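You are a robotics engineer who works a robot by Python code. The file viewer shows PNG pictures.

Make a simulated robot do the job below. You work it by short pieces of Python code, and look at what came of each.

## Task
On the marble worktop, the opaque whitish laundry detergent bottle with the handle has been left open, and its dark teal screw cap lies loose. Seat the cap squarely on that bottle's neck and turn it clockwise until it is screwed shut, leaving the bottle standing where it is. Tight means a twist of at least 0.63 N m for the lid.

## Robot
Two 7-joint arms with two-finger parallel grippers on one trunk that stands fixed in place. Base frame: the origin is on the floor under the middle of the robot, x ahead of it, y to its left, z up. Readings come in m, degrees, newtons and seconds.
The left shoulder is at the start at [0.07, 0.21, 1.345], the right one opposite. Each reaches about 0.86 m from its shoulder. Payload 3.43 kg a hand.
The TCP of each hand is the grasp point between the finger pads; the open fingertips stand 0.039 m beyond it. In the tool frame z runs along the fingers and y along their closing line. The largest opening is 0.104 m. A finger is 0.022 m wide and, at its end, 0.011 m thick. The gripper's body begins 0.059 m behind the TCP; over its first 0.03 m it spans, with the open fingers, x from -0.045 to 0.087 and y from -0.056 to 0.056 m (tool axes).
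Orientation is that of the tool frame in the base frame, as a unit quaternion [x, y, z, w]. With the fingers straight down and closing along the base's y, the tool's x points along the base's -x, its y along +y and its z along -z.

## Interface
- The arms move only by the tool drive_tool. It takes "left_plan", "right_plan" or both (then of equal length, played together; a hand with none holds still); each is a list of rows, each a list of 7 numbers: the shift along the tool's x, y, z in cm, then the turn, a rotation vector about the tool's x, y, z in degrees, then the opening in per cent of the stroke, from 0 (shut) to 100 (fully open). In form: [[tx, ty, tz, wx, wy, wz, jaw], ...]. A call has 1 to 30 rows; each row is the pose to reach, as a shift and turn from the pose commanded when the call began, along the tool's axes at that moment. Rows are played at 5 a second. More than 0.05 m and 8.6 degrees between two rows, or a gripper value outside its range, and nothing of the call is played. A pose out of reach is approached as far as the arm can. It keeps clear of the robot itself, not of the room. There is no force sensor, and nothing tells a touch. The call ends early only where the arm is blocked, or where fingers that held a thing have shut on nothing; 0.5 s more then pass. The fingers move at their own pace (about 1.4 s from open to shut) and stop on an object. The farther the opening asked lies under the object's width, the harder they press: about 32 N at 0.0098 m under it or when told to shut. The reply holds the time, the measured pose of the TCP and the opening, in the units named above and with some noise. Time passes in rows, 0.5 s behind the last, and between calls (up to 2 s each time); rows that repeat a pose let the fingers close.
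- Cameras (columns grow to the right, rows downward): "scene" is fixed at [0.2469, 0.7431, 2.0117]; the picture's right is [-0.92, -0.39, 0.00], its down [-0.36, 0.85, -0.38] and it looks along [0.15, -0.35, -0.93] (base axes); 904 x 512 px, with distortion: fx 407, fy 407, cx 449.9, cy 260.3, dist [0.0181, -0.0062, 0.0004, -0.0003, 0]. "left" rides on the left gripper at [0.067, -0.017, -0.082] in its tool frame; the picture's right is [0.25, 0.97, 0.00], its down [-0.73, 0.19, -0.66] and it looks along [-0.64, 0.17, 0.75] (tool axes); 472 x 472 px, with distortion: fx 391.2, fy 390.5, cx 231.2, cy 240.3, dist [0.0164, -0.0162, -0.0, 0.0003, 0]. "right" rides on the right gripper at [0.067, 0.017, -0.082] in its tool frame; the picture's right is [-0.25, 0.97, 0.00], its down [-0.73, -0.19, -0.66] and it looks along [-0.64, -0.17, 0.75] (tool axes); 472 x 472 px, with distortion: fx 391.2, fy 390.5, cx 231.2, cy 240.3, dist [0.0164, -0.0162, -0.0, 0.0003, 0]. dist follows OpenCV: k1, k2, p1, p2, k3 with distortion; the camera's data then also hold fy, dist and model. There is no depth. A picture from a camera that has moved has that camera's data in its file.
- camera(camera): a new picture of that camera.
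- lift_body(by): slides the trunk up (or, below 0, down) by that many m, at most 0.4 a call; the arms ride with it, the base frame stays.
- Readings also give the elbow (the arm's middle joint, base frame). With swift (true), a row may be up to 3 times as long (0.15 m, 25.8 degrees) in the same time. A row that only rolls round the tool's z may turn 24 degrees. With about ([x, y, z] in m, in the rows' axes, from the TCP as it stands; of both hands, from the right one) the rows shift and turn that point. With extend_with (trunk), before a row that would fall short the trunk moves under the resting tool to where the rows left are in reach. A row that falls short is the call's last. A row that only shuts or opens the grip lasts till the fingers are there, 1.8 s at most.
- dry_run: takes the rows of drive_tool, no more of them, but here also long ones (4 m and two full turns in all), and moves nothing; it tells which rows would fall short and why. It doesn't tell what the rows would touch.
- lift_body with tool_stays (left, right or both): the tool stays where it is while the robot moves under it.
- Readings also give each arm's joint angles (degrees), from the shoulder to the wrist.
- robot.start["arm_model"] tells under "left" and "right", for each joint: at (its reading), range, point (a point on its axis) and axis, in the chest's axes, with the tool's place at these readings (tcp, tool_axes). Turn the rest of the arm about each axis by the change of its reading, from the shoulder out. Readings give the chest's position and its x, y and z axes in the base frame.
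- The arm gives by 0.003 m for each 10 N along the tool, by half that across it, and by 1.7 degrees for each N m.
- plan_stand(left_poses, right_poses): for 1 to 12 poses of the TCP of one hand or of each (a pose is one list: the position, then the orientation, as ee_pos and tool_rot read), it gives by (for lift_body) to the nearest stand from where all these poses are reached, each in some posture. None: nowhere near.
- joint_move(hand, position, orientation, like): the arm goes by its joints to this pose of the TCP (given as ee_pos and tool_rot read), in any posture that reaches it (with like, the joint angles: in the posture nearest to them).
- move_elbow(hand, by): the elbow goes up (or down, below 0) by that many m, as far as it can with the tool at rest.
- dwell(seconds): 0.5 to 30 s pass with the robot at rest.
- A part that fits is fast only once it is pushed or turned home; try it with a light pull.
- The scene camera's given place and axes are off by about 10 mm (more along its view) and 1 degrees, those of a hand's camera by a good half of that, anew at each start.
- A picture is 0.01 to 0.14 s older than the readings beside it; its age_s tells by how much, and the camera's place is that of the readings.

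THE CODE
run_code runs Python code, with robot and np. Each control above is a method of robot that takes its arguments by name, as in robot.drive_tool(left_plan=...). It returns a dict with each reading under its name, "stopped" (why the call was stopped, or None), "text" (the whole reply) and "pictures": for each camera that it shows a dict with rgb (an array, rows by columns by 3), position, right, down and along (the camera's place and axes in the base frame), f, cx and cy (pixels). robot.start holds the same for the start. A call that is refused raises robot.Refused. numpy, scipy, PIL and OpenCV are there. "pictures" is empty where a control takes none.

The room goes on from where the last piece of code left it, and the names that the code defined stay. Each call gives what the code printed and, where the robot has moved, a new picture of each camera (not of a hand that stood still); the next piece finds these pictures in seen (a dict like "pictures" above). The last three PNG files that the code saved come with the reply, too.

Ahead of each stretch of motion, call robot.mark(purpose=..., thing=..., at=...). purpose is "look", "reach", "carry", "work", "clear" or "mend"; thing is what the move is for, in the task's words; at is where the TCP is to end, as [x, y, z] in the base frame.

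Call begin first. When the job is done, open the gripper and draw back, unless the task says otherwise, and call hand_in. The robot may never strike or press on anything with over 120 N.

Request:
begin()

```text
The code runs in /workdir/runs/start0.
t: 0.0
left_ee_pos: [0.3107, 0.4737, 1.4113]
left_tool_rot: [-0.001, 1.0, -0.001, -0.001]
left_gripper_width: 0.1042
left_joint angles: [152.3, -2.4, 92.5, 101.5, 71.0, 60.4, 161.2]
left_elbow: [0.2354, 0.2247, 1.66]
right_ee_pos: [0.4431, 0.0493, 1.3833]
right_tool_rot: [0.0, 1.0, -0.001, -0.001]
right_gripper_width: 0.1037
right_joint angles: [153.7, -6.7, -126.7, 85.8, -46.0, 65.9, -171.8]
right_elbow: [0.2383, -0.1457, 1.6504]
trunk travel left (down, up): [-0.839, 0.101]
chest position: [0.0037, 0.0016, 1.3449]
chest axes: [[1.0, -0.0002, -0.003], [0.0002, 1.0, -0.0016], [0.003, 0.0016, 1.0]]
at 0 s; pictures: scene, right, left
```

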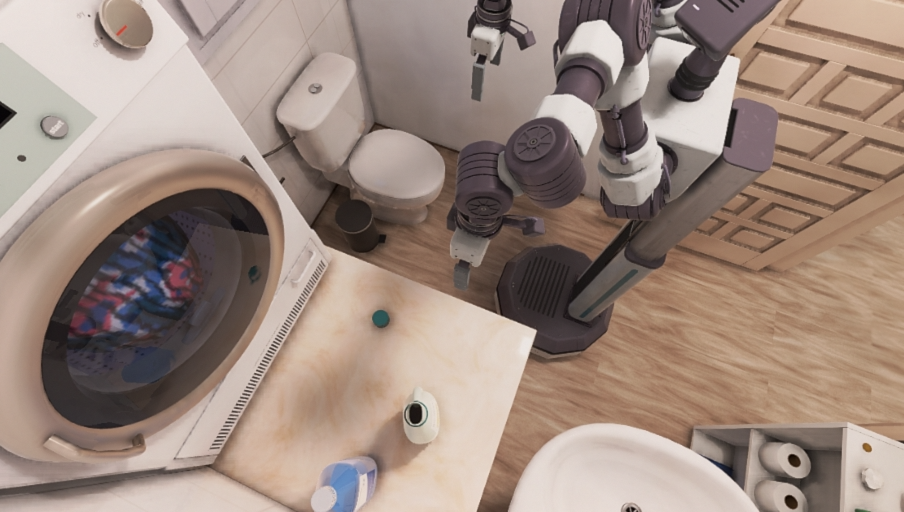

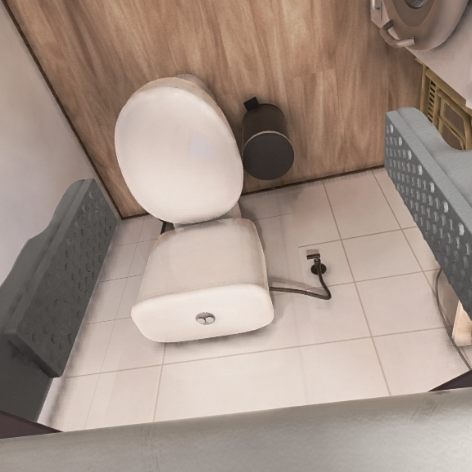

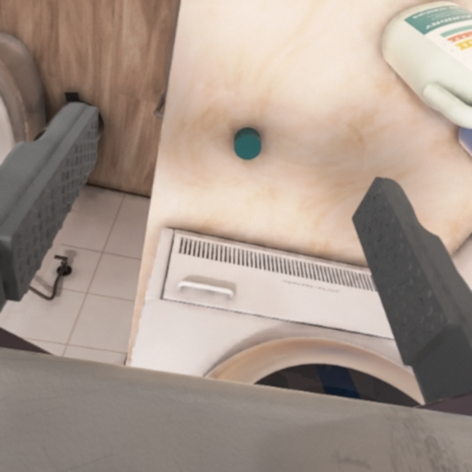

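```python
import numpy as np, cv2
from PIL import Image
s=robot.start
print(s.keys())
for k,v in s.items():
    if k not in('pictures','text'): print(k,v)
for c,p in s['pictures'].items():
    print(c,{k:v for k,v in p.items() if k!='rgb'})
sc=s['pictures']['scene']['rgb']
Image.fromarray(sc[280:512,280:520]).resize((960,928),Image.LANCZOS).save('a.png')
Image.fromarray(s['pictures']['left']['rgb']).resize((944,944),Image.LANCZOS).save('b.png')
```

```text
dict_keys(['stopped', 'text', 't', 'left_ee_pos', 'left_tool_rot', 'left_gripper_width', 'left_joint angles', 'left_elbow', 'right_ee_pos', 'right_tool_rot', 'right_gripper_width', 'right_joint angles', 'right_elbow', 'trunk travel left (down, up)', 'chest position', 'chest axes', 'pictures', 'arm_model'])
stopped None
t 0.0
left_ee_pos [0.3107, 0.4737, 1.4113]
left_tool_rot [-0.001, 1.0, -0.001, -0.001]
left_gripper_width 0.1042
left_joint angles [152.3, -2.4, 92.5, 101.5, 71.0, 60.4, 161.2]
left_elbow [0.2354, 0.2247, 1.66]
right_ee_pos [0.4431, 0.0493, 1.3833]
right_tool_rot [0.0, 1.0, -0.001, -0.001]
right_gripper_width 0.1037
right_joint angles [153.7, -6.7, -126.7, 85.8, -46.0, 65.9, -171.8]
right_elbow [0.2383, -0.1457, 1.6504]
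trunk travel left (down, up) [-0.839, 0.101]
chest position [0.0037, 0.0016, 1.3449]
chest axes [[1.0, -0.0002, -0.003], [0.0002, 1.0, -0.0016], [0.003, 0.0016, 1.0]]
arm_model {'left': {'at': [152.34, -2.39, 92.49, 101.5, 70.99, 60.4, 161.19], 'range': [[-66.0, 170.0], [-23.0, 147.0], [-147.0, 147.0], [2.0, 144.0], [-84.0, 84.0], [-115.0, 115.0], [-172.0, 172.0]], 'point': [[0.066, 0.1367, 0.0007], [0.066, 0.2074, 0.0008], [0.1152, 0.2028, 0.0952], [0.2316, 0.2223, 0.316], [0.2377, 0.4473, 0.3071], [0.3003, 0.4685, 0.27], [0.3005, 0.4687, 0.215]], 'axis': [[0.0, -1.0, -0.0016], [-0.8871, -0.0007, 0.4617], [-0.4613, 0.0431, -0.8862], [-0.8854, 0.0427, 0.4629], [-0.4635, -0.1568, -0.8721], [-0.3218, 0.9468, 0.0008], [-0.0047, -0.0024, 1.0]], 'slides': [False, False, False, False, False, False, False], 'tcp': [0.3012, 0.469, 0.0705], 'tool_axes': [[-1.0, 0.0007, -0.0047], [0.0006, 1.0, 0.0024], [0.0047, 0.0024, -1.0]]}, 'right': {'at': [153.72, -6.7, -126.71, 85.79, -45.99, 65.9, -171.79], 'range': [[-66.0, 170.0], [-23.0, 147.0], [-147.0, 147.0], [2.0, 144.0], [-84.0, 84.0], [-115.0, 115.0], [-172.0, 172.0]], 'point': [[0.066, -0.141, 0.0002], [0.066, -0.2117, 0.0001], [0.1126, -0.1994, 0.0951], [0.2363, -0.1466, 0.3064], [0.3658, 0.0343, 0.2718], [0.4344, 0.0443, 0.2412], [0.4347, 0.0444, 0.1862]], 'axis': [[0.0, -1.0, -0.0016], [0.8979, 0.0007, -0.4401], [0.4371, 0.1152, 0.892], [-0.7506, 0.5932, 0.2912], [0.3996, 0.0564, 0.915], [-0.1429, 0.9897, 0.0014], [0.005, 0.0021, -1.0]], 'slides': [False, False, False, False, False, False, False], 'tcp': [0.4354, 0.0447, 0.0417], 'tool_axes': [[-1.0, 0.0, -0.005], [0.0, 1.0, 0.0021], [0.005, 0.0021, -1.0]]}}
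scene {'position': array([0.2469, 0.7431, 2.0117]), 'right': array([-0.9227, -0.3856,  0.    ]), 'down': array([-0.357 ,  0.8542, -0.3781]), 'along': array([ 0.1458, -0.3489, -0.9258]), 'f': 407.0, 'cx': 449.9, 'cy': 260.3, 'fy': 407.0, 'dist': array([ 0.0181, -0.0062,  0.0004, -0.0003,  0.    ]), 'model': 'radial', 'age_s': 0.096}
right {'position': array([0.3778, 0.0653, 1.4655]), 'right': array([ 2.530e-01,  9.674e-01, -4.000e-04]), 'down': array([ 0.7309, -0.1908,  0.6553]), 'along': array([ 0.6338, -0.1661, -0.7555]), 'f': 391.2, 'cx': 231.2, 'cy': 240.3, 'fy': 390.5, 'dist': array([ 0.0164, -0.0162, -0.    ,  0.0003,  0.    ]), 'model': 'radial', 'age_s': 0.111}
left {'position': array([0.243 , 0.4569, 1.4929]), 'right': array([-0.252 ,  0.9677, -0.0011]), 'down': array([0.7307, 0.191 , 0.6555]), 'along': array([ 0.6345,  0.1643, -0.7552]), 'f': 391.2, 'cx': 231.2, 'cy': 240.3, 'fy': 390.5, 'dist': array([ 0.0164, -0.0162, -0.    ,  0.0003,  0.    ]), 'model': 'radial', 'age_s': 0.1}
at 0 s; pictures: a.png, b.png
```

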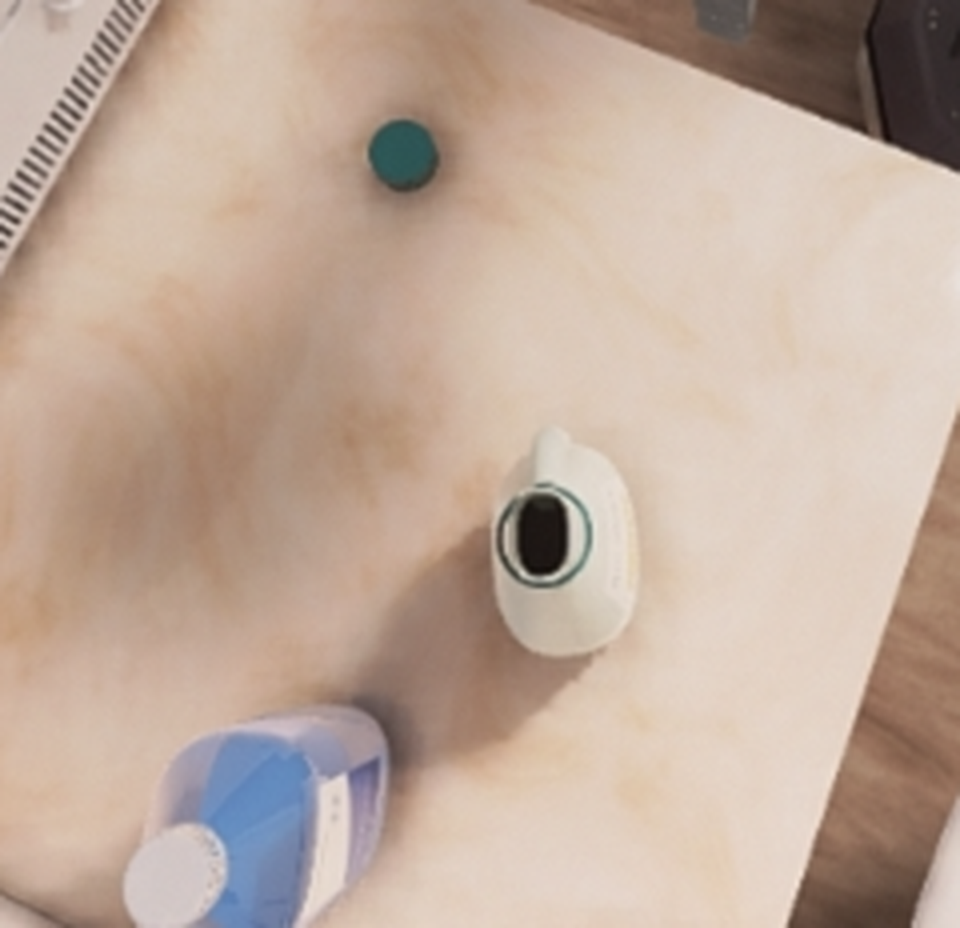

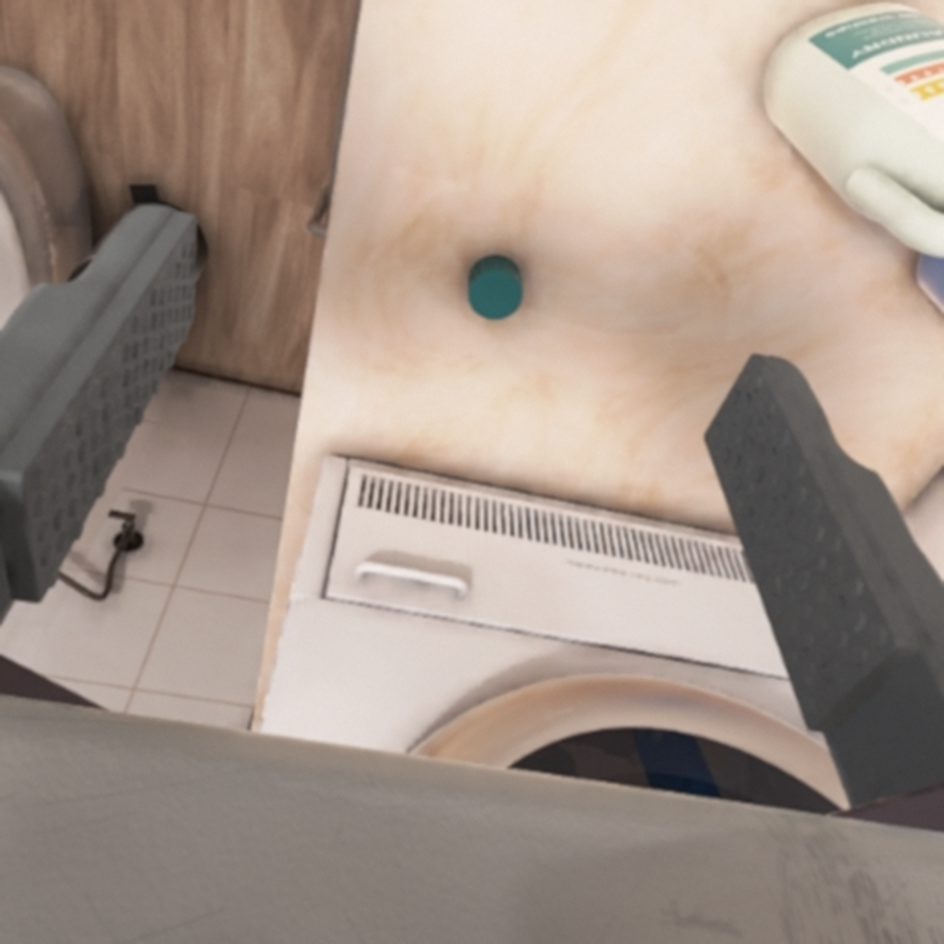

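```python
from scipy.spatial.transform import Rotation as Rot
from scipy.optimize import least_squares
def K(p): return np.array([[p['f'],0,p['cx']],[0,p['fy'],p['cy']],[0,0,1.]])
def Rc(p): 
    M=np.array([p['right'],p['down'],p['along']]); u,_,vt=np.linalg.svd(M); return u@vt
def ray(p,uv):
    n=cv2.undistortPoints(np.array([[uv]],float),K(p),np.array(p['dist'],float))[0,0]
    d=Rc(p).T@np.array([n[0],n[1],1]); return np.array(p['position']),d/np.linalg.norm(d)
def proj(p,X):
    X=np.atleast_2d(np.array(X,float)); c=(X-p['position'])@Rc(p).T
    return cv2.projectPoints(c,np.zeros(3),np.zeros(3),K(p),np.array(p['dist'],float))[0][:,0]
def tri(*obs):
    A=np.zeros((3,3));b=np.zeros(3);rs=[ray(p,uv) for p,uv in obs]
    for o,d in rs:
        M=np.eye(3)-np.outer(d,d);A+=M;b+=M@o
    X=np.linalg.solve(A,b)
    return X,[float(np.linalg.norm(np.cross(X-o,d))) for o,d in rs]
def onz(p,uv,z):
    o,d=ray(p,uv); return o+d*(z-o[2])/d[2]
def crop(p,box,sc,name):
    x0,y0,x1,y1=box
    im=p['rgb'] if isinstance(p,dict) else p
    Image.fromarray(im[y0:y1,x0:x1]).resize(((x1-x0)*sc,(y1-y0)*sc),Image.BICUBIC).save(name)
np.set_printoptions(precision=4,suppress=True)
S0=s['pictures']['scene'];L0=s['pictures']['left'];R0=s['pictures']['right']
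print('cap top',tri((S0,(380.4,317.5)),(L0,(247.3,145.8))))
print('washer corner',tri((S0,(329,262)),(L0,(173,229))))
# average several scene frames
fr=[robot.camera(camera='scene')['pictures']['scene']['rgb'].astype(float) for i in range(6)]
Sav=np.mean(fr,0).astype(np.uint8)
crop(Sav,(385,375,455,455),12,'a.png')
crop(Sav,(360,300,400,340),16,'b.png')
crop(Sav,(190,200,560,512),3,'c.png')
```

```text
cap top (array([0.533 , 0.5586, 0.9023]), [0.0008021554785387583, 0.0008021554785387125])
washer corner (array([0.7491, 0.4666, 0.8935]), [0.0024210603922905105, 0.0024210603922906063])
at 0 s; pictures: a.png, b.png, c.png
```

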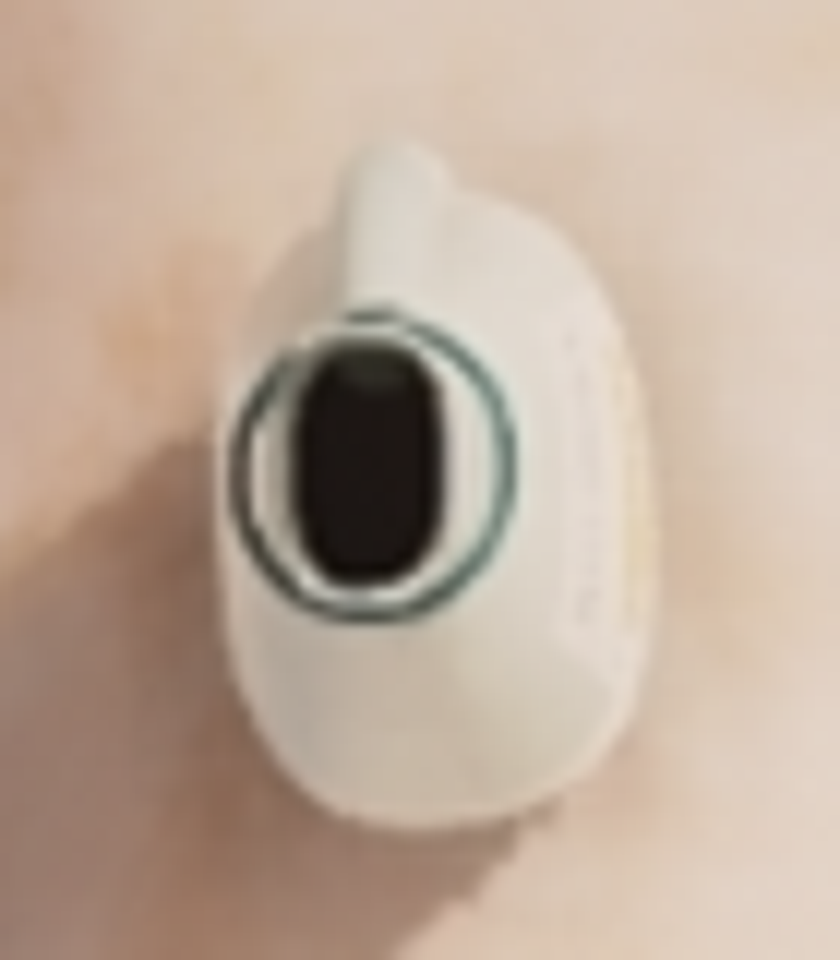

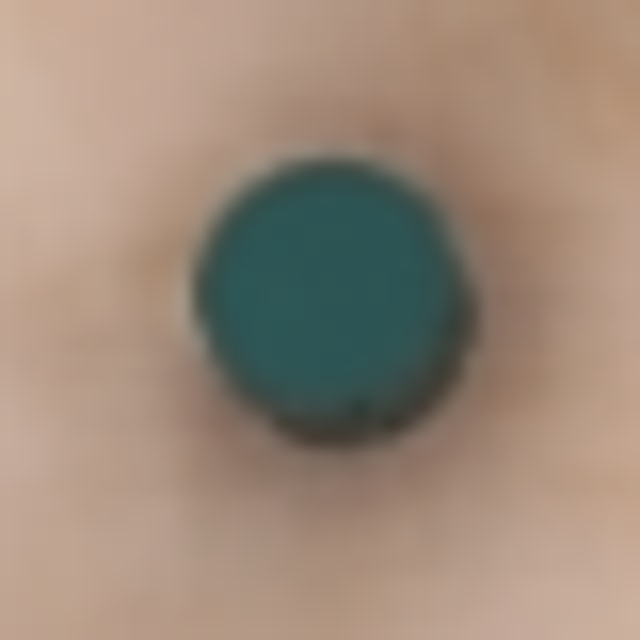

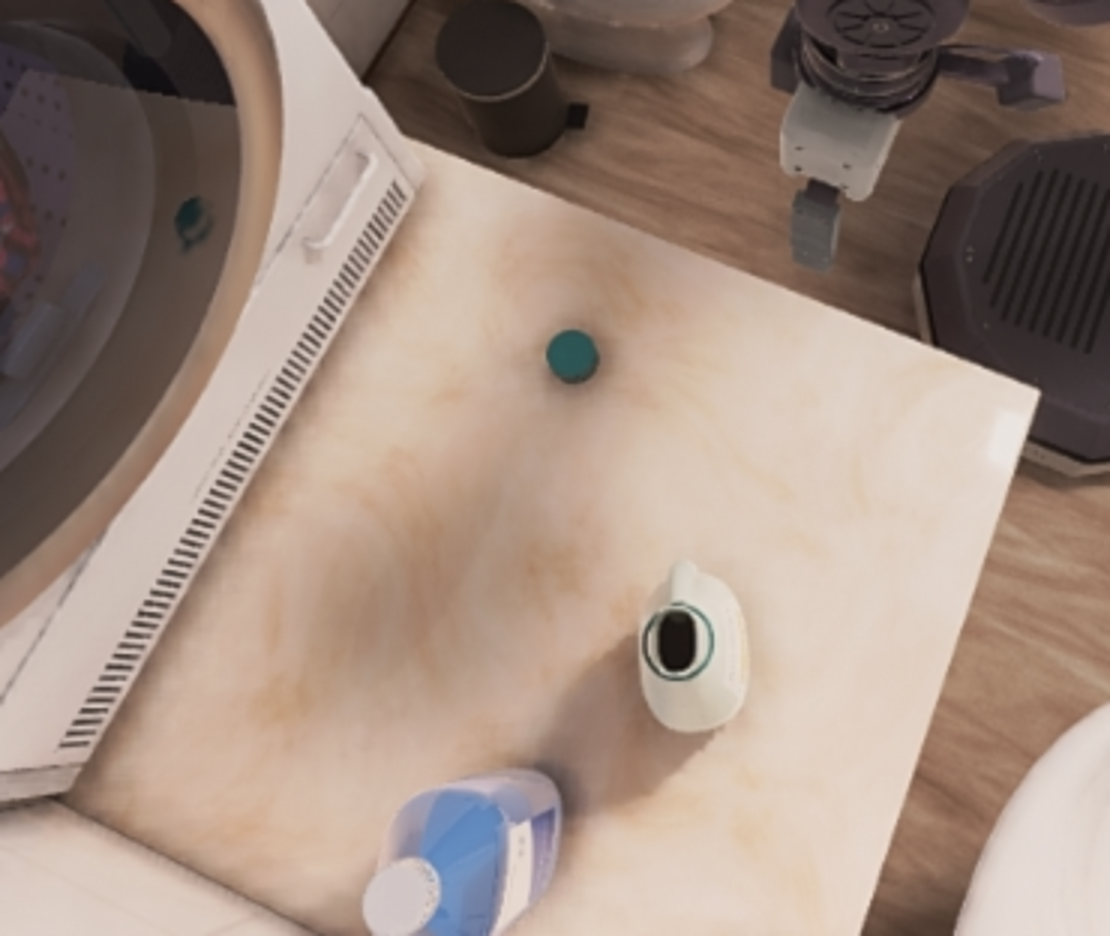

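```python
for z in (0.87,1.0,1.08,1.12,1.16):
    print(z,'neck',onz(S0,(415.6,413.3),z),'handle tip',onz(S0,(417,386.5),z),'far',onz(S0,(419,443.5),z))
for uv in [(329,247),(536,331),(478,511),(213,468),(329,262)]:
    print(uv,onz(S0,uv,0.875))
print('blue cap',[onz(S0,(323.5,499.5),z) for z in (1.1,1.15,1.2)], 'blue base',onz(S0,(360,475),0.875))
fr=[robot.camera(camera='left')['pictures']['left']['rgb'].astype(float) for i in range(4)]
Lav=np.mean(fr,0).astype(np.uint8)
crop(Lav,(362,0,472,170),6,'a.png')
crop(Lav,(222,118,272,168),16,'b.png')
crop(Sav,(420,0,800,380),3,'c.png')
```

```text
0.87 neck [0.3426 0.747  0.87  ] handle tip [0.3671 0.6845 0.87  ] far [0.3047 0.809  0.87  ]
1.0 neck [0.3317 0.7466 1.    ] handle tip [0.3534 0.6912 1.    ] far [0.2981 0.8015 1.    ]
1.08 neck [0.325  0.7463 1.08  ] handle tip [0.345  0.6953 1.08  ] far [0.2941 0.7969 1.08  ]
1.12 neck [0.3217 0.7461 1.12  ] handle tip [0.3407 0.6973 1.12  ] far [0.2921 0.7946 1.12  ]
1.16 neck [0.3183 0.746  1.16  ] handle tip [0.3365 0.6994 1.16  ] far [0.29   0.7922 1.16  ]
(329, 247) [0.7833 0.4165 0.875 ]
(536, 331) [0.1195 0.4195 0.875 ]
(478, 511) [0.1133 0.8878 0.875 ]
(213, 468) [0.7531 1.0537 0.875 ]
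(329, 262) [0.7591 0.4599 0.875 ]
blue cap [array([0.4234, 0.9564, 1.1   ]), array([0.4137, 0.9447, 1.15  ]), array([0.404, 0.933, 1.2  ])] blue base [0.4099 0.9289 0.875 ]
at 0 s; pictures: a.png, b.png, c.png
```

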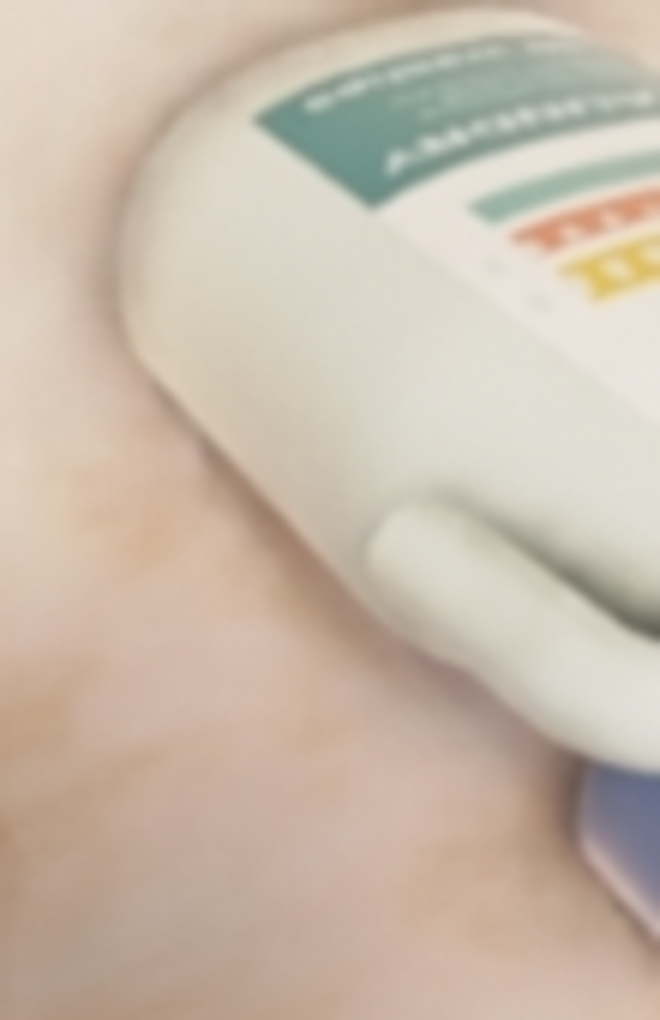

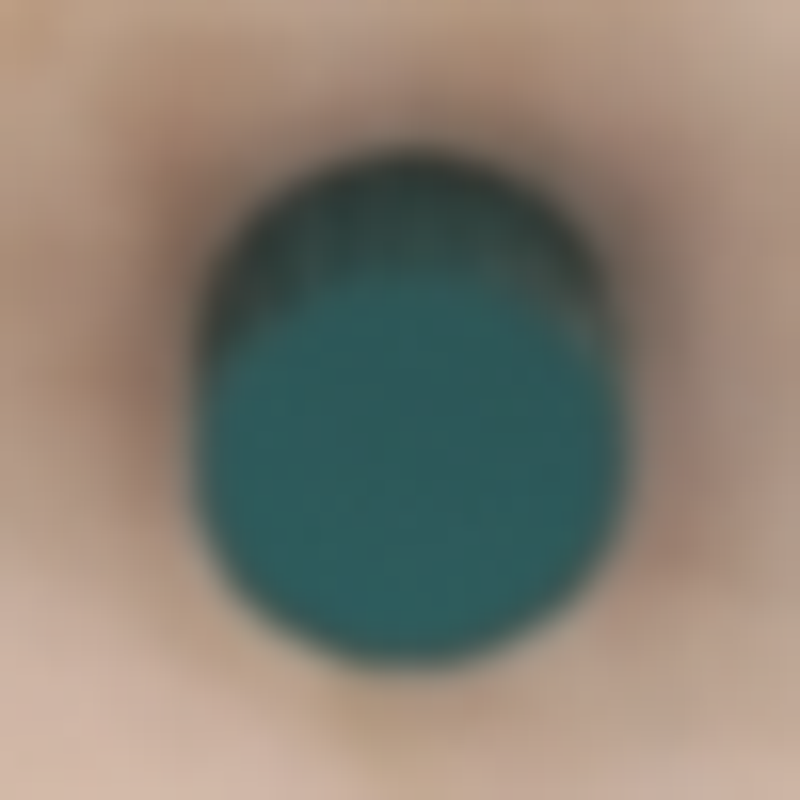

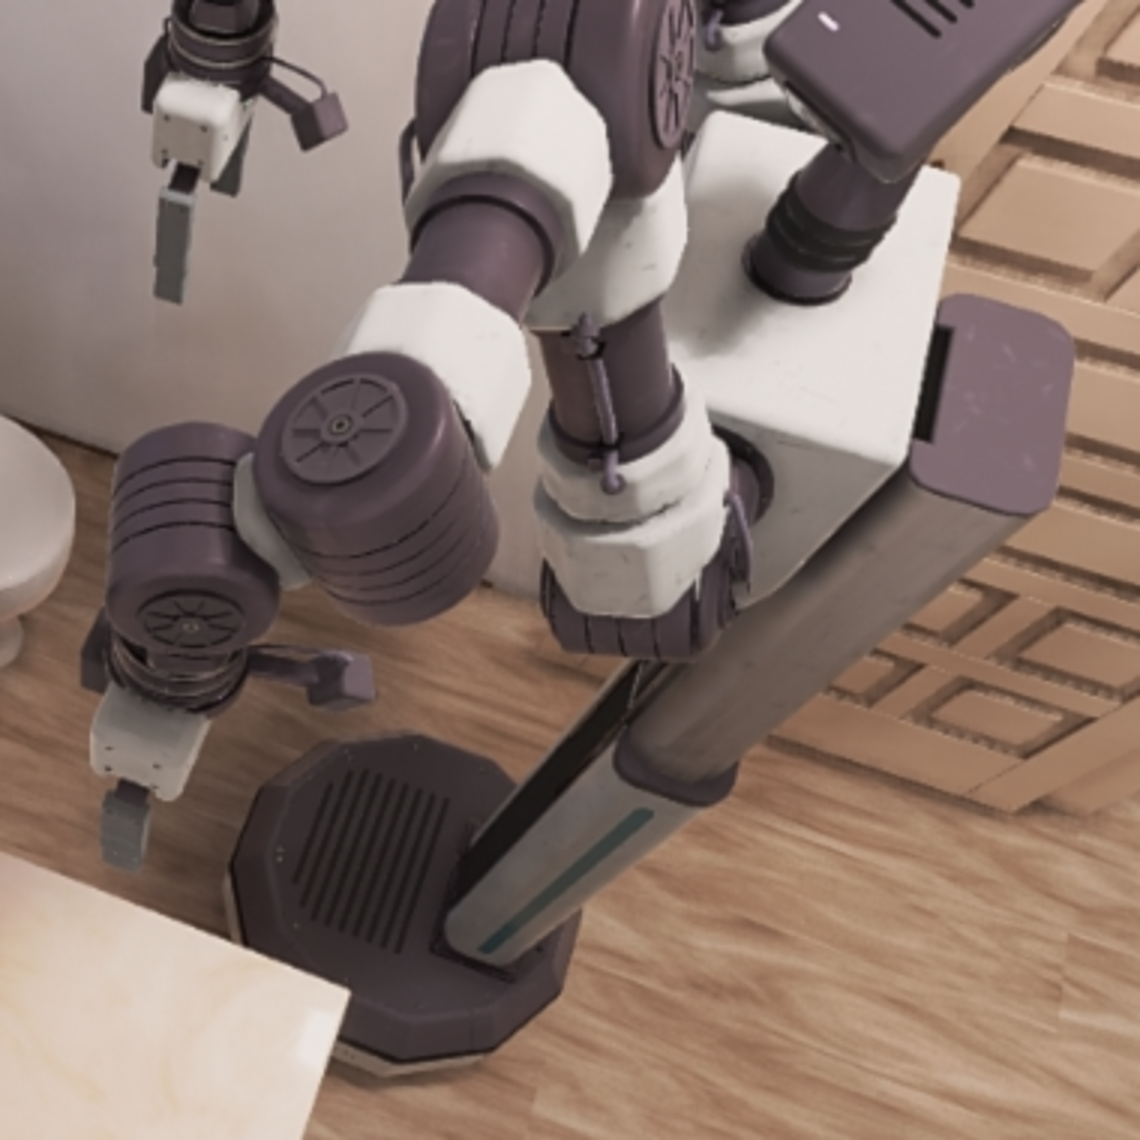

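```python
AM=s['arm_model']
def fk(q,hand='left',full=False):
    m=AM[hand];R=np.eye(3);t=np.zeros(3);pts=[]
    for i in range(7):
        a=np.array(m['axis'][i]);a/=np.linalg.norm(a);p=np.array(m['point'][i])
        pts.append(R@p+t)
        Ri=Rot.from_rotvec(a*np.radians(q[i]-m['at'][i])).as_matrix()
        t=R@(p-Ri@p)+t;R=R@Ri
    T=np.array(m['tool_axes']).T
    out=(R@np.array(m['tcp'])+t,R@T)
    return out+(pts,) if full else out
def Rdown(yaw): return Rot.from_euler('z',yaw,degrees=True)*Rot.from_quat([0,1,0,0])
def pose(p,R): return [float(x) for x in list(p)+list(R.as_quat())]
# right hand on the handle?
d=np.array([0.345-0.07,0.695+0.21,0]);d/=np.linalg.norm(d)
for back in (0.02,0.035,0.06,0.09,0.12):
  for xs in (1,-1):
    x=np.array([0,0,xs*1.]);Rr=Rot.from_matrix(np.array([x,np.cross(d,x),d]).T)
    try: print(back,xs,robot.plan_stand(right_poses=[pose(np.array([0.345,0.695,1.03])-d*back,Rr)])['text'])
    except Exception as e: print(e)
print(robot.plan_stand(left_poses=[pose([0.533,0.559,0.92],Rdown(0))])['text'])
print(robot.plan_stand(left_poses=[pose([0.533,0.559,0.92],Rdown(0)),pose([0.322,0.746,1.14],Rdown(0)),pose([0.322,0.746,1.24],Rdown(0))])['text'])
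def row(p0,R0,p,R,jaw):
    return [float(v) for v in list(R0.inv().apply(np.array(p)-p0)*100)+list((R0.inv()*R).as_rotvec(degrees=True))+[jaw]]
P0=np.array(s['left_ee_pos']);Q0=Rot.from_quat(s['left_tool_rot'])
for yaw in (0,-30,-60):
    r=robot.dry_run(left_plan=[row(P0,Q0,[0.533,0.559,1.03],Rdown(yaw),80),row(P0,Q0,[0.533,0.559,0.92],Rdown(yaw),80),row(P0,Q0,[0.45,0.62,1.2],Rdown(yaw),80),row(P0,Q0,[0.322,0.746,1.22],Rdown(0),80),row(P0,Q0,[0.322,0.746,1.14],Rdown(0),80)])
    print(yaw,r)
```

```text
0.02 1 by: None
0.02 -1 by: None
0.035 1 by: None
0.035 -1 by: None
0.06 1 by: None
0.06 -1 by: None
0.09 1 by: None
0.09 -1 by: None
0.12 1 by: None
0.12 -1 by: None
by: -0.2
by: 0.0
0 {'stopped': None, 'text': 'left hand would fall short: row 2 (row 2: joint 3, 7 at its end (1 is at the shoulder); short by 0.05 m and 0.0 degrees; another posture of the arm reaches the last pose; with extend_with the robot looks for a place from which the rows are in reach)', 'left hand would fall short': 'row 2 (row 2: joint 3, 7 at its end (1 is at the shoulder); short by 0.05 m and 0.0 degrees; another posture of the arm reaches the last pose; with extend_with the robot looks for a place from which the rows are in reach)', 'pictures': {}}
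-30 {'stopped': None, 'text': 'every row is in reach', 'every row is in reach': '', 'pictures': {}}
-60 {'stopped': None, 'text': 'every row is in reach', 'every row is in reach': '', 'pictures': {}}
at 0 s; pictures: scene
```

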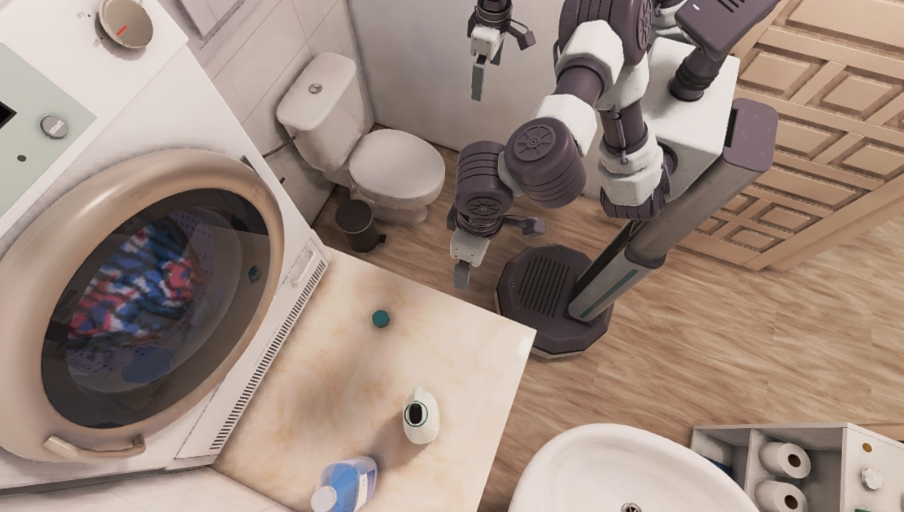

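```python
rng_=np.array(AM['left']['range'])
CH=np.array(s['chest position']);CA=np.array(s['chest axes']).T
def ik(p,R,q0,ch=CH,w=0.002):
    pt=CA.T@(np.array(p)-ch);Rt=CA.T@R.as_matrix()
    def f(q):
        a,b=fk(q)
        return np.r_[(a-pt)*100,Rot.from_matrix(Rt.T@b).as_rotvec(degrees=True)*0.5,(q-q0)*w]
    r=least_squares(f,np.clip(q0,rng_[:,0]+.01,rng_[:,1]-.01),bounds=(rng_[:,0],rng_[:,1]))
    return r.x,np.linalg.norm(r.fun[:6])
def follow(wps,q,n=12):
    for (a,ya,ca),(b,yb,cb) in zip(wps[:-1],wps[1:]):
        for t in np.linspace(0,1,n+1)[1:]:
            ch=CH+[0,0,ca+(cb-ca)*t]
            q,e=ik(np.array(a)*(1-t)+np.array(b)*t,Rdown(ya+(yb-ya)*t),q,ch)
        print(b,yb,cb,q.round(0),round(e,2),'elbow',(fk(q,full=True)[2][3]+ch).round(2))
    return q
q0=np.array(s['left_joint angles'])
for dz in (0,-0.1,-0.2):
    follow([(P0,0,0),([0.5,0.55,1.15],-15,dz),([0.533,0.559,1.02],-15,dz),([0.533,0.559,0.92],-15,dz),([0.42,0.66,1.25],0,dz),([0.322,0.746,1.25],0,dz),([0.322,0.746,1.15],0,dz)],q0);print()
```

```text
[0.5, 0.55, 1.15] -15 0 [117.  20. 121.  69.  60.  38. 163.] 0.0 elbow [0.37 0.35 1.48]
[0.533, 0.559, 1.02] -15 0 [ 99.  27. 135.  51.  52.  36. 168.] 0.0 elbow [0.38 0.39 1.38]
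[0.533, 0.559, 0.92] -15 0 [ 82.  32. 147.  33.  49.  37. 172.] 0.02 elbow [0.36 0.41 1.28]
[0.42, 0.66, 1.25] 0 0 [133.  37. 118.  54.  61.  59. 172.] 0.0 elbow [0.27 0.44 1.52]
[0.322, 0.746, 1.25] 0 0 [142.  52. 114.  42.  59.  68. 163.] 0.0 elbow [0.2  0.51 1.49]
[0.322, 0.746, 1.15] 0 0 [126.  53. 114.  48.  60.  50. 160.] 0.0 elbow [0.23 0.51 1.45]

[0.5, 0.55, 1.15] -15 -0.1 [129.  21. 122.  64.  63.  52. 168.] 0.0 elbow [0.33 0.36 1.44]
[0.533, 0.559, 1.02] -15 -0.1 [112.  25. 130.  56.  57.  43. 168.] 0.0 elbow [0.37 0.38 1.35]
[0.533, 0.559, 0.92] -15 -0.1 [ 99.  27. 136.  51.  52.  36. 168.] 0.0 elbow [0.38 0.39 1.28]
[0.42, 0.66, 1.25] 0 -0.1 [145.  40. 130.  44.  51.  83. 171.] 0.0 elbow [0.23 0.45 1.45]
[0.322, 0.746, 1.25] 0 -0.1 [152.  53. 126.  30.  46.  93. 157.] 0.0 elbow [0.18 0.51 1.41]
[0.322, 0.746, 1.15] 0 -0.1 [141.  53. 114.  40.  61.  69. 165.] 0.0 elbow [0.2  0.51 1.39]

[0.5, 0.55, 1.15] -15 -0.2 [141.  26. 135.  53.  57.  75. 171.] 0.0 elbow [0.28 0.39 1.37]
[0.533, 0.559, 1.02] -15 -0.2 [124.  26. 132.  54.  55.  58. 168.] 0.0 elbow [0.34 0.39 1.3 ]
[0.533, 0.559, 0.92] -15 -0.2 [113.  25. 132.  57.  53.  44. 165.] 0.0 elbow [0.36 0.38 1.25]
[0.42, 0.66, 1.25] 0 -0.2 [145.  42. 146.  22.  26. 108. 154.] 0.0 elbow [0.24 0.46 1.34]
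[0.322, 0.746, 1.25] 0 -0.2 [146.  50. 131.  11.  -0. 111. 115.] 0.85 elbow [0.2  0.5  1.31]
[0.322, 0.746, 1.15] 0 -0.2 [153.  44. 126.  45.  -1.  84. 115.] 0.0 elbow [0.19 0.47 1.35]
at 0 s; pictures: none, as the robot has not moved
```

```python
from scipy.interpolate import CubicSpline
cmdP=P0.copy();cmdR=Q0;cmdJ=100.;LOG=[]
def play(poses,dry=False,**kw):
    global cmdP,cmdR,cmdJ
    rows=[row(cmdP,cmdR,p,R,j) for p,R,j in poses]
    if dry: return robot.dry_run(left_plan=rows)['text']
    r=robot.drive_tool(left_plan=rows,**kw)
    cmdP,cmdR,cmdJ=np.array(poses[-1][0],float),poses[-1][1],poses[-1][2]
    LOG.append((cmdP.copy(),cmdR,cmdJ,r)); report(r)
    return r
def report(r):
    e=(Rot.from_quat(r['left_tool_rot'])*cmdR.inv()).as_rotvec(degrees=True)
    print('t',r['t'],'stopped',r['stopped'],'pos',r['left_ee_pos'],'err mm',((np.array(r['left_ee_pos'])-cmdP)*1000).round(1),'rot err',e.round(2),'w',r['left_gripper_width'],'q',r['left_joint angles'],'chest',r['chest position'])
def line(p,R,j,n,via=None):
    out=[];rv=(R*cmdR.inv()).as_rotvec();p=np.array(p,float)
    for i in range(1,n+1):
        t=i/n;u=0.25*t+0.75*t*t*(3-2*t)
        if via is None: x=cmdP+(p-cmdP)*u
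        else:
            c=[cmdP]+[np.array(v,float) for v in via]+[p]
            while len(c)>1: c=[a*(1-u)+b*u for a,b in zip(c[:-1],c[1:])]
            x=c[0]
        out.append((x,Rot.from_rotvec(rv*u)*cmdR,cmdJ+(j-cmdJ)*u))
    return out
tg=[0.533,0.559,1.01]
pl=line(tg,Rdown(-28),78,15)
print(play(pl+[([0.533,0.559,0.91],Rdown(-28),78)],dry=True))
robot.mark(purpose='reach',thing='dark teal screw cap',at=tg)
r=play(pl)
print(r['text'])
```

```text
every row is in reach
t 4.5 stopped None pos [0.53, 0.5581, 1.0117] err mm [-3.  -0.9  1.7] rot err [-0.14 -0.08  0.09] w 0.08 q [99.1, 25.3, 132.1, 54.4, 54.1, 31.8, 155.0] chest [0.0055, 0.002, 1.3426]
t: 4.5
left_ee_pos: [0.53, 0.5581, 1.0117]
left_tool_rot: [0.241, 0.97, -0.001, 0.001]
left_gripper_width: 0.08
left_joint angles: [99.1, 25.3, 132.1, 54.4, 54.1, 31.8, 155.0]
left_elbow: [0.3797, 0.3822, 1.3732]
right_ee_pos: [0.4431, 0.0493, 1.3831]
right_tool_rot: [0.0, 1.0, -0.001, -0.001]
right_gripper_width: 0.1037
right_joint angles: [153.9, -6.5, -126.6, 86.1, -46.0, 65.9, -171.7]
right_elbow: [0.2409, -0.1443, 1.6496]
left joints allow a turn about the tool's z of: [360.0, -30.0]
trunk travel left (down, up): [-0.839, 0.101]
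chest position: [0.0055, 0.002, 1.3426]
chest axes: [[1.0, 0.0, -0.0039], [0.0, 1.0, -0.0021], [0.0039, 0.0021, 1.0]]
at 5 s; pictures: scene, left
```

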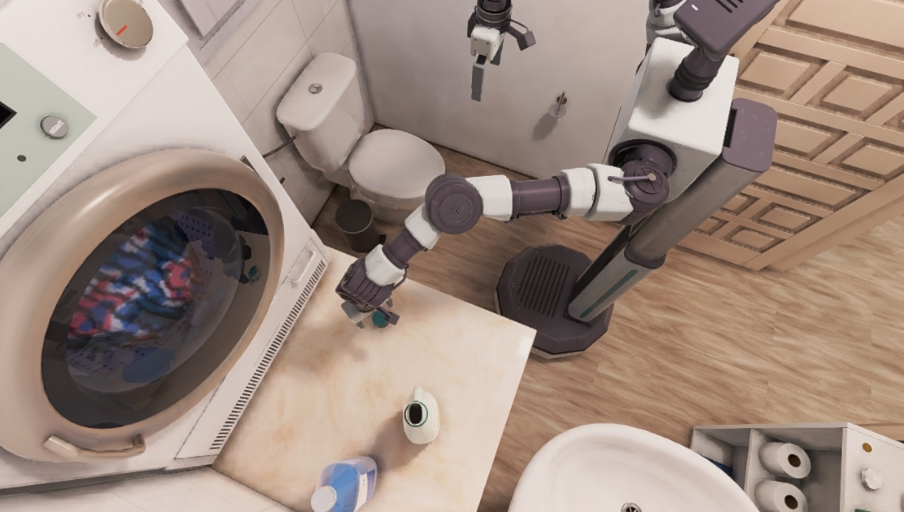

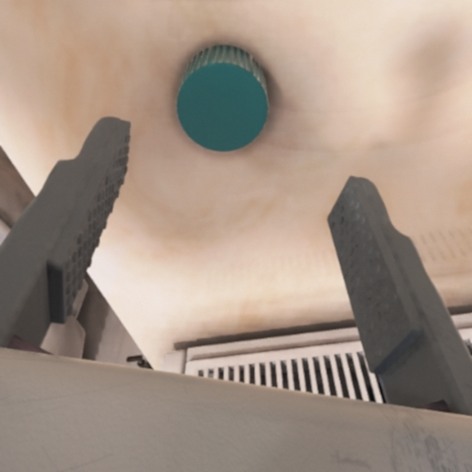

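```python
def snap(cam='left',n=4):
    rs=[robot.camera(camera=cam) for i in range(n)]
    ps=[x['pictures'][cam] for x in rs]
    p=dict(ps[-1]);p['rgb']=np.mean([x['rgb'].astype(float) for x in ps],0).round().astype(np.uint8)
    for k in('position','right','down','along'): p[k]=np.mean([x[k] for x in ps],0)
    p['all']=ps;p['reply']=rs[-1]
    return p
L1=snap()
print({k:v for k,v in L1['reply'].items() if k!='pictures'})
for x in L1['all']: print(x['position'],x['right'],x['along'])
crop(L1,(160,30,290,160),8,'a.png')
crop(L1,(0,0,472,472),2,'b.png')
S1=snap('scene');crop(S1,(320,240,420,340),10,'c.png')
```

```text
{'stopped': None, 'text': 'taken', 'taken': ''}
[0.463  0.5737 1.094 ] [0.2304 0.9731 0.0005] [ 0.6407 -0.1514 -0.7527]
[0.463  0.5737 1.094 ] [0.2304 0.9731 0.0005] [ 0.6407 -0.1514 -0.7527]
[0.463  0.5737 1.094 ] [0.2304 0.9731 0.0005] [ 0.6407 -0.1514 -0.7527]
[0.463  0.5737 1.094 ] [0.2304 0.9731 0.0005] [ 0.6407 -0.1514 -0.7527]
at 5 s; pictures: a.png, b.png, c.png
```

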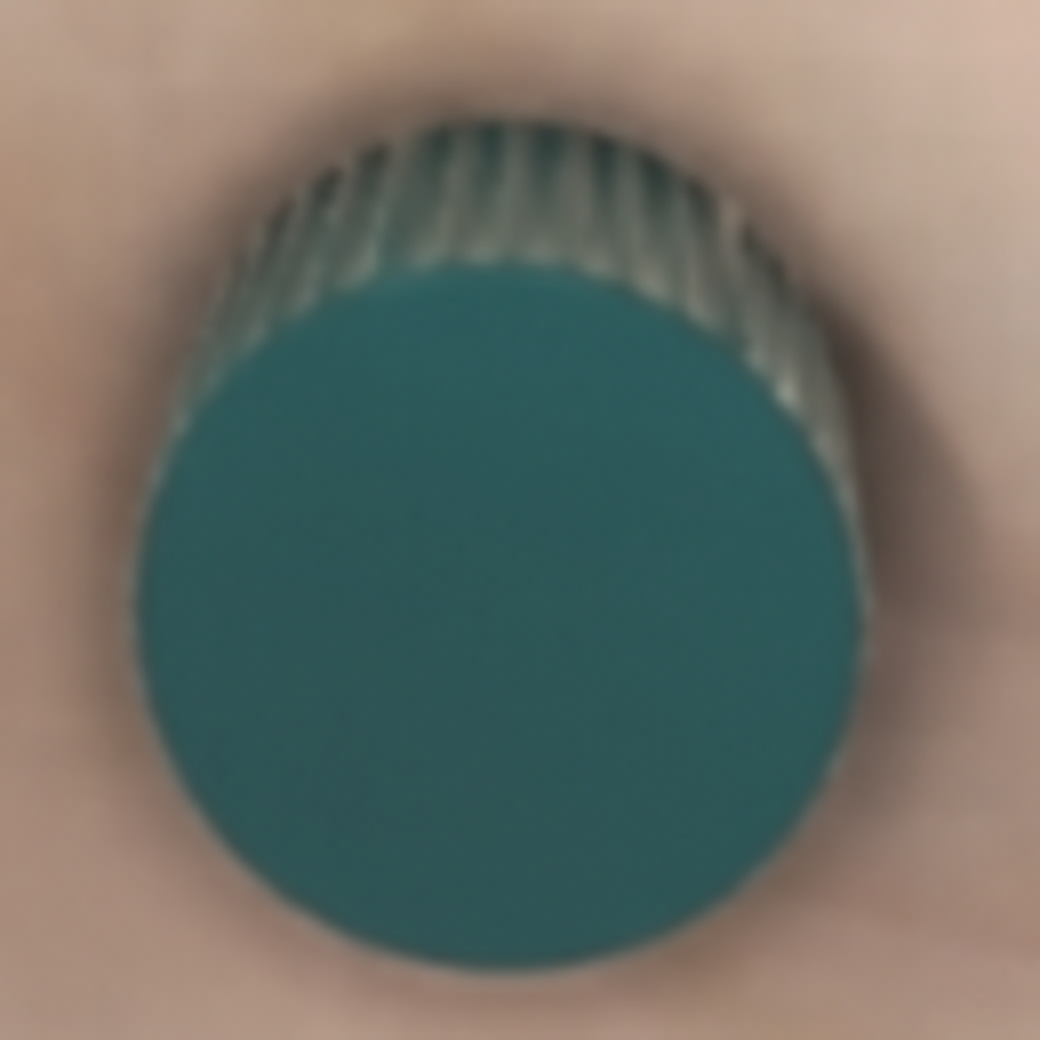

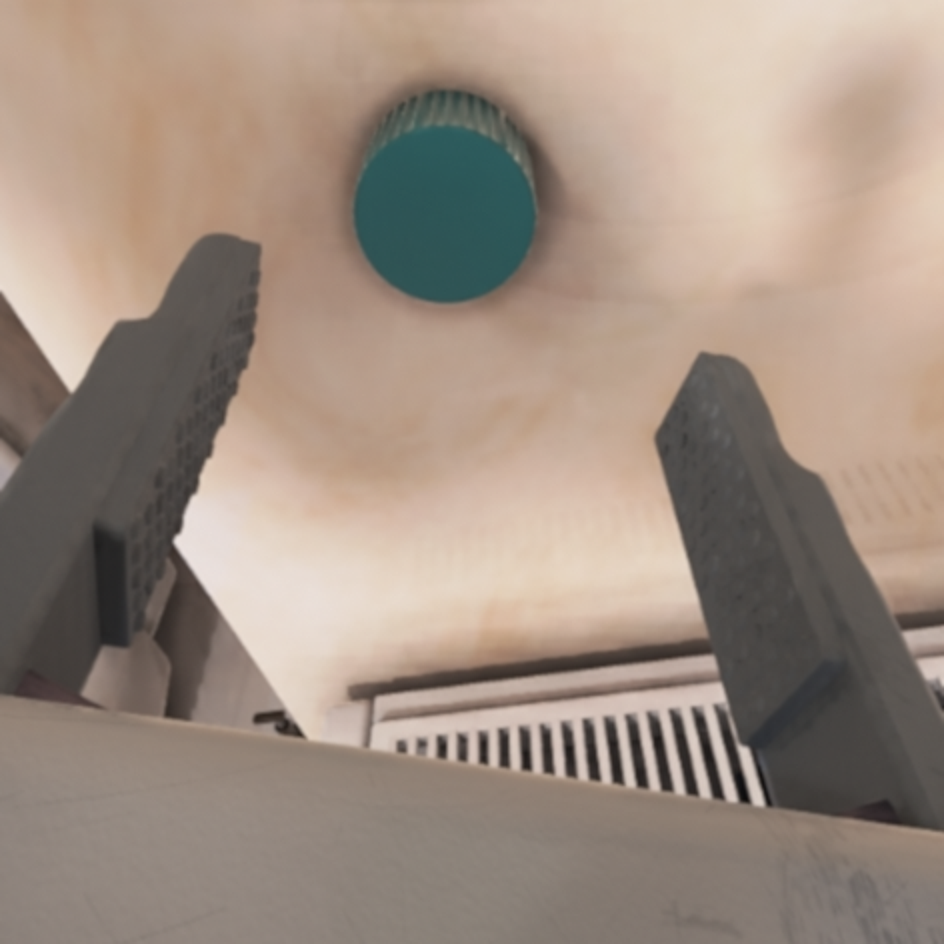

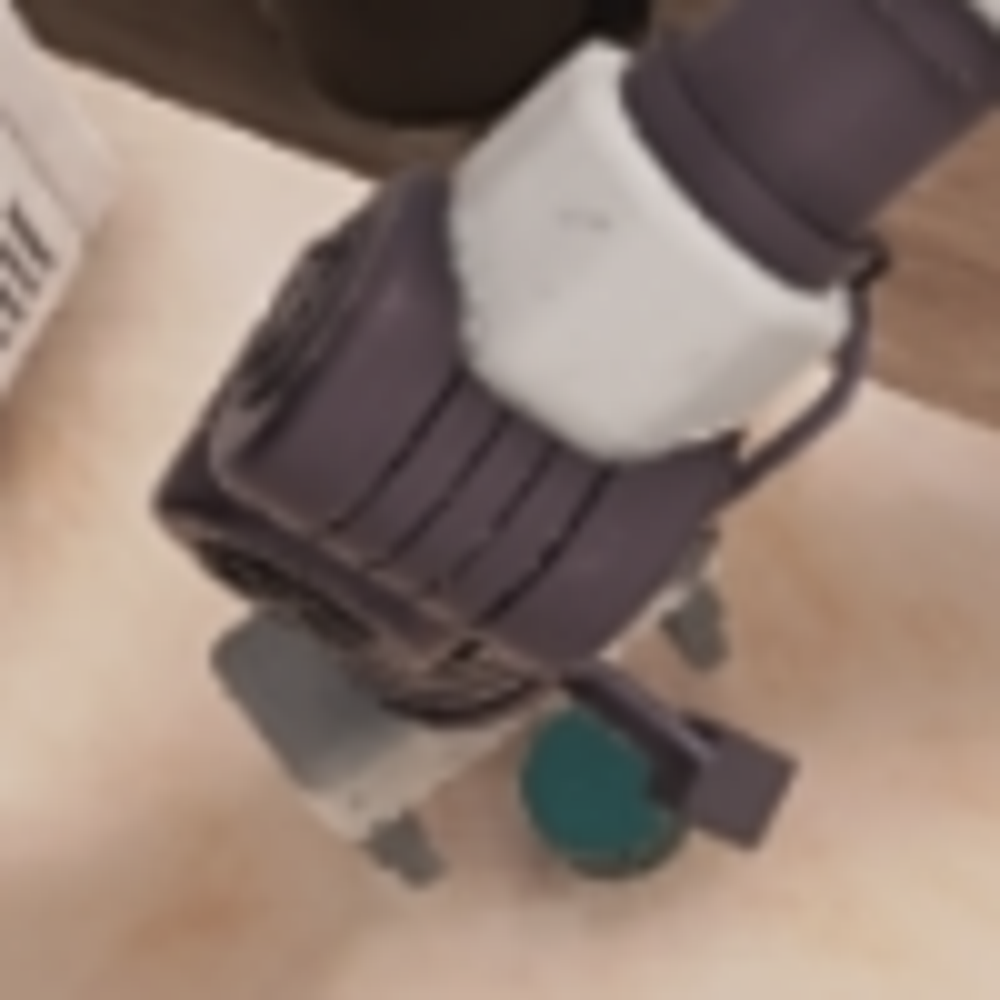

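```python
from scipy.ndimage import map_coordinates, gaussian_filter1d
def circ(c,r,n=90,a0=0,a1=360):
    a=np.radians(np.linspace(a0,a1,n));return np.array(c)+r*np.c_[np.cos(a),np.sin(a),0*a]
def overlay(p,box,sc,name,curves=(),pts=()):
    x0,y0,x1,y1=box
    im=np.array(Image.fromarray(p['rgb'][y0:y1,x0:x1]).resize(((x1-x0)*sc,(y1-y0)*sc),Image.BICUBIC))
    cols=[(255,0,0),(0,0,255),(255,255,0),(255,0,255),(0,255,0)]
    for i,c in enumerate(curves):
        uv=(proj(p,c)-[x0,y0]+.5)*sc-.5
        cv2.polylines(im,[np.round(uv*16).astype(np.int32)],False,cols[i%5],1,cv2.LINE_AA,4)
    for X in pts:
        uv=((proj(p,X)-[x0,y0]+.5)*sc-.5)[0];cv2.drawMarker(im,tuple(int(v) for v in uv.round()),(255,0,0),cv2.MARKER_CROSS,10,1)
    Image.fromarray(im).save(name)
def teal_edge(rgb,c,r0,r1,angs):
    f=rgb.astype(float);out=[]
    g=f[...,0]
    for a in np.radians(angs):
        rr=np.arange(r0,r1,.1);v=map_coordinates(g,[c[1]+rr*np.sin(a),c[0]+rr*np.cos(a)],order=1)
        d=gaussian_filter1d(v,6,order=1);k=np.argmax(d);out.append([c[0]+rr[k]*np.cos(a),c[1]+rr[k]*np.sin(a)])
    return np.array(out)
L0a=dict(L0);L0a['rgb']=Lav
e1=teal_edge(L1['rgb'],(222.3,106.5),41,49,np.arange(0,360,5))
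e0=teal_edge(Lav,(247.3,146.5),9,17,np.arange(-10,191,8))
def fitc(p,e,z):
    X=np.array([onz(p,uv,z) for uv in e])[:,:2]
    f=lambda v:np.linalg.norm(X-v[:2],axis=1)-v[2]
    r=least_squares(f,np.r_[X.mean(0),.02],loss='soft_l1',f_scale=.0003);return r.x,np.std(r.fun)
for z in (0.89,0.895,0.9,0.905,0.91):
    print(z,fitc(L1,e1,z),fitc(L0a,e0,z))
Pm=np.array(r['left_ee_pos']);Rm=Rot.from_quat(r['left_tool_rot'])
def fing(P,R,w):
    return [P+R.apply([[.011,sg*w/2,-.03],[.011,sg*w/2,.039],[-.011,sg*w/2,.039],[-.011,sg*w/2,-.03]]) for sg in(1,-1)]
v,_=fitc(L1,e1,0.9)
overlay(L1,(0,0,472,472),2,'a.png',fing(Pm,Rm,.08)+[circ([v[0],v[1],.9],v[2]),circ([v[0],v[1],.872],v[2])])
overlay(L0a,(0,0,472,472),2,'b.png',fing(P0,Q0,.104))
```

```text
0.89 (array([0.5451, 0.5492, 0.0242]), np.float64(0.00018781880348331224)) (array([0.5406, 0.5616, 0.023 ]), np.float64(0.00017372793179861498))
0.895 (array([0.5431, 0.5498, 0.0237]), np.float64(0.00018319379562752687)) (array([0.5382, 0.5607, 0.0229]), np.float64(0.00017227755967344464))
0.9 (array([0.5411, 0.5504, 0.0231]), np.float64(0.00017856938417149068)) (array([0.5357, 0.5599, 0.0227]), np.float64(0.00017082722375882174))
0.905 (array([0.5391, 0.551 , 0.0225]), np.float64(0.0001739455810831558)) (array([0.5332, 0.559 , 0.0225]), np.float64(0.0001693768708581817))
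0.91 (array([0.5371, 0.5516, 0.0219]), np.float64(0.00016932240837939922)) (array([0.5307, 0.5581, 0.0223]), np.float64(0.00016792677033411008))
at 5 s; pictures: a.png, b.png
```

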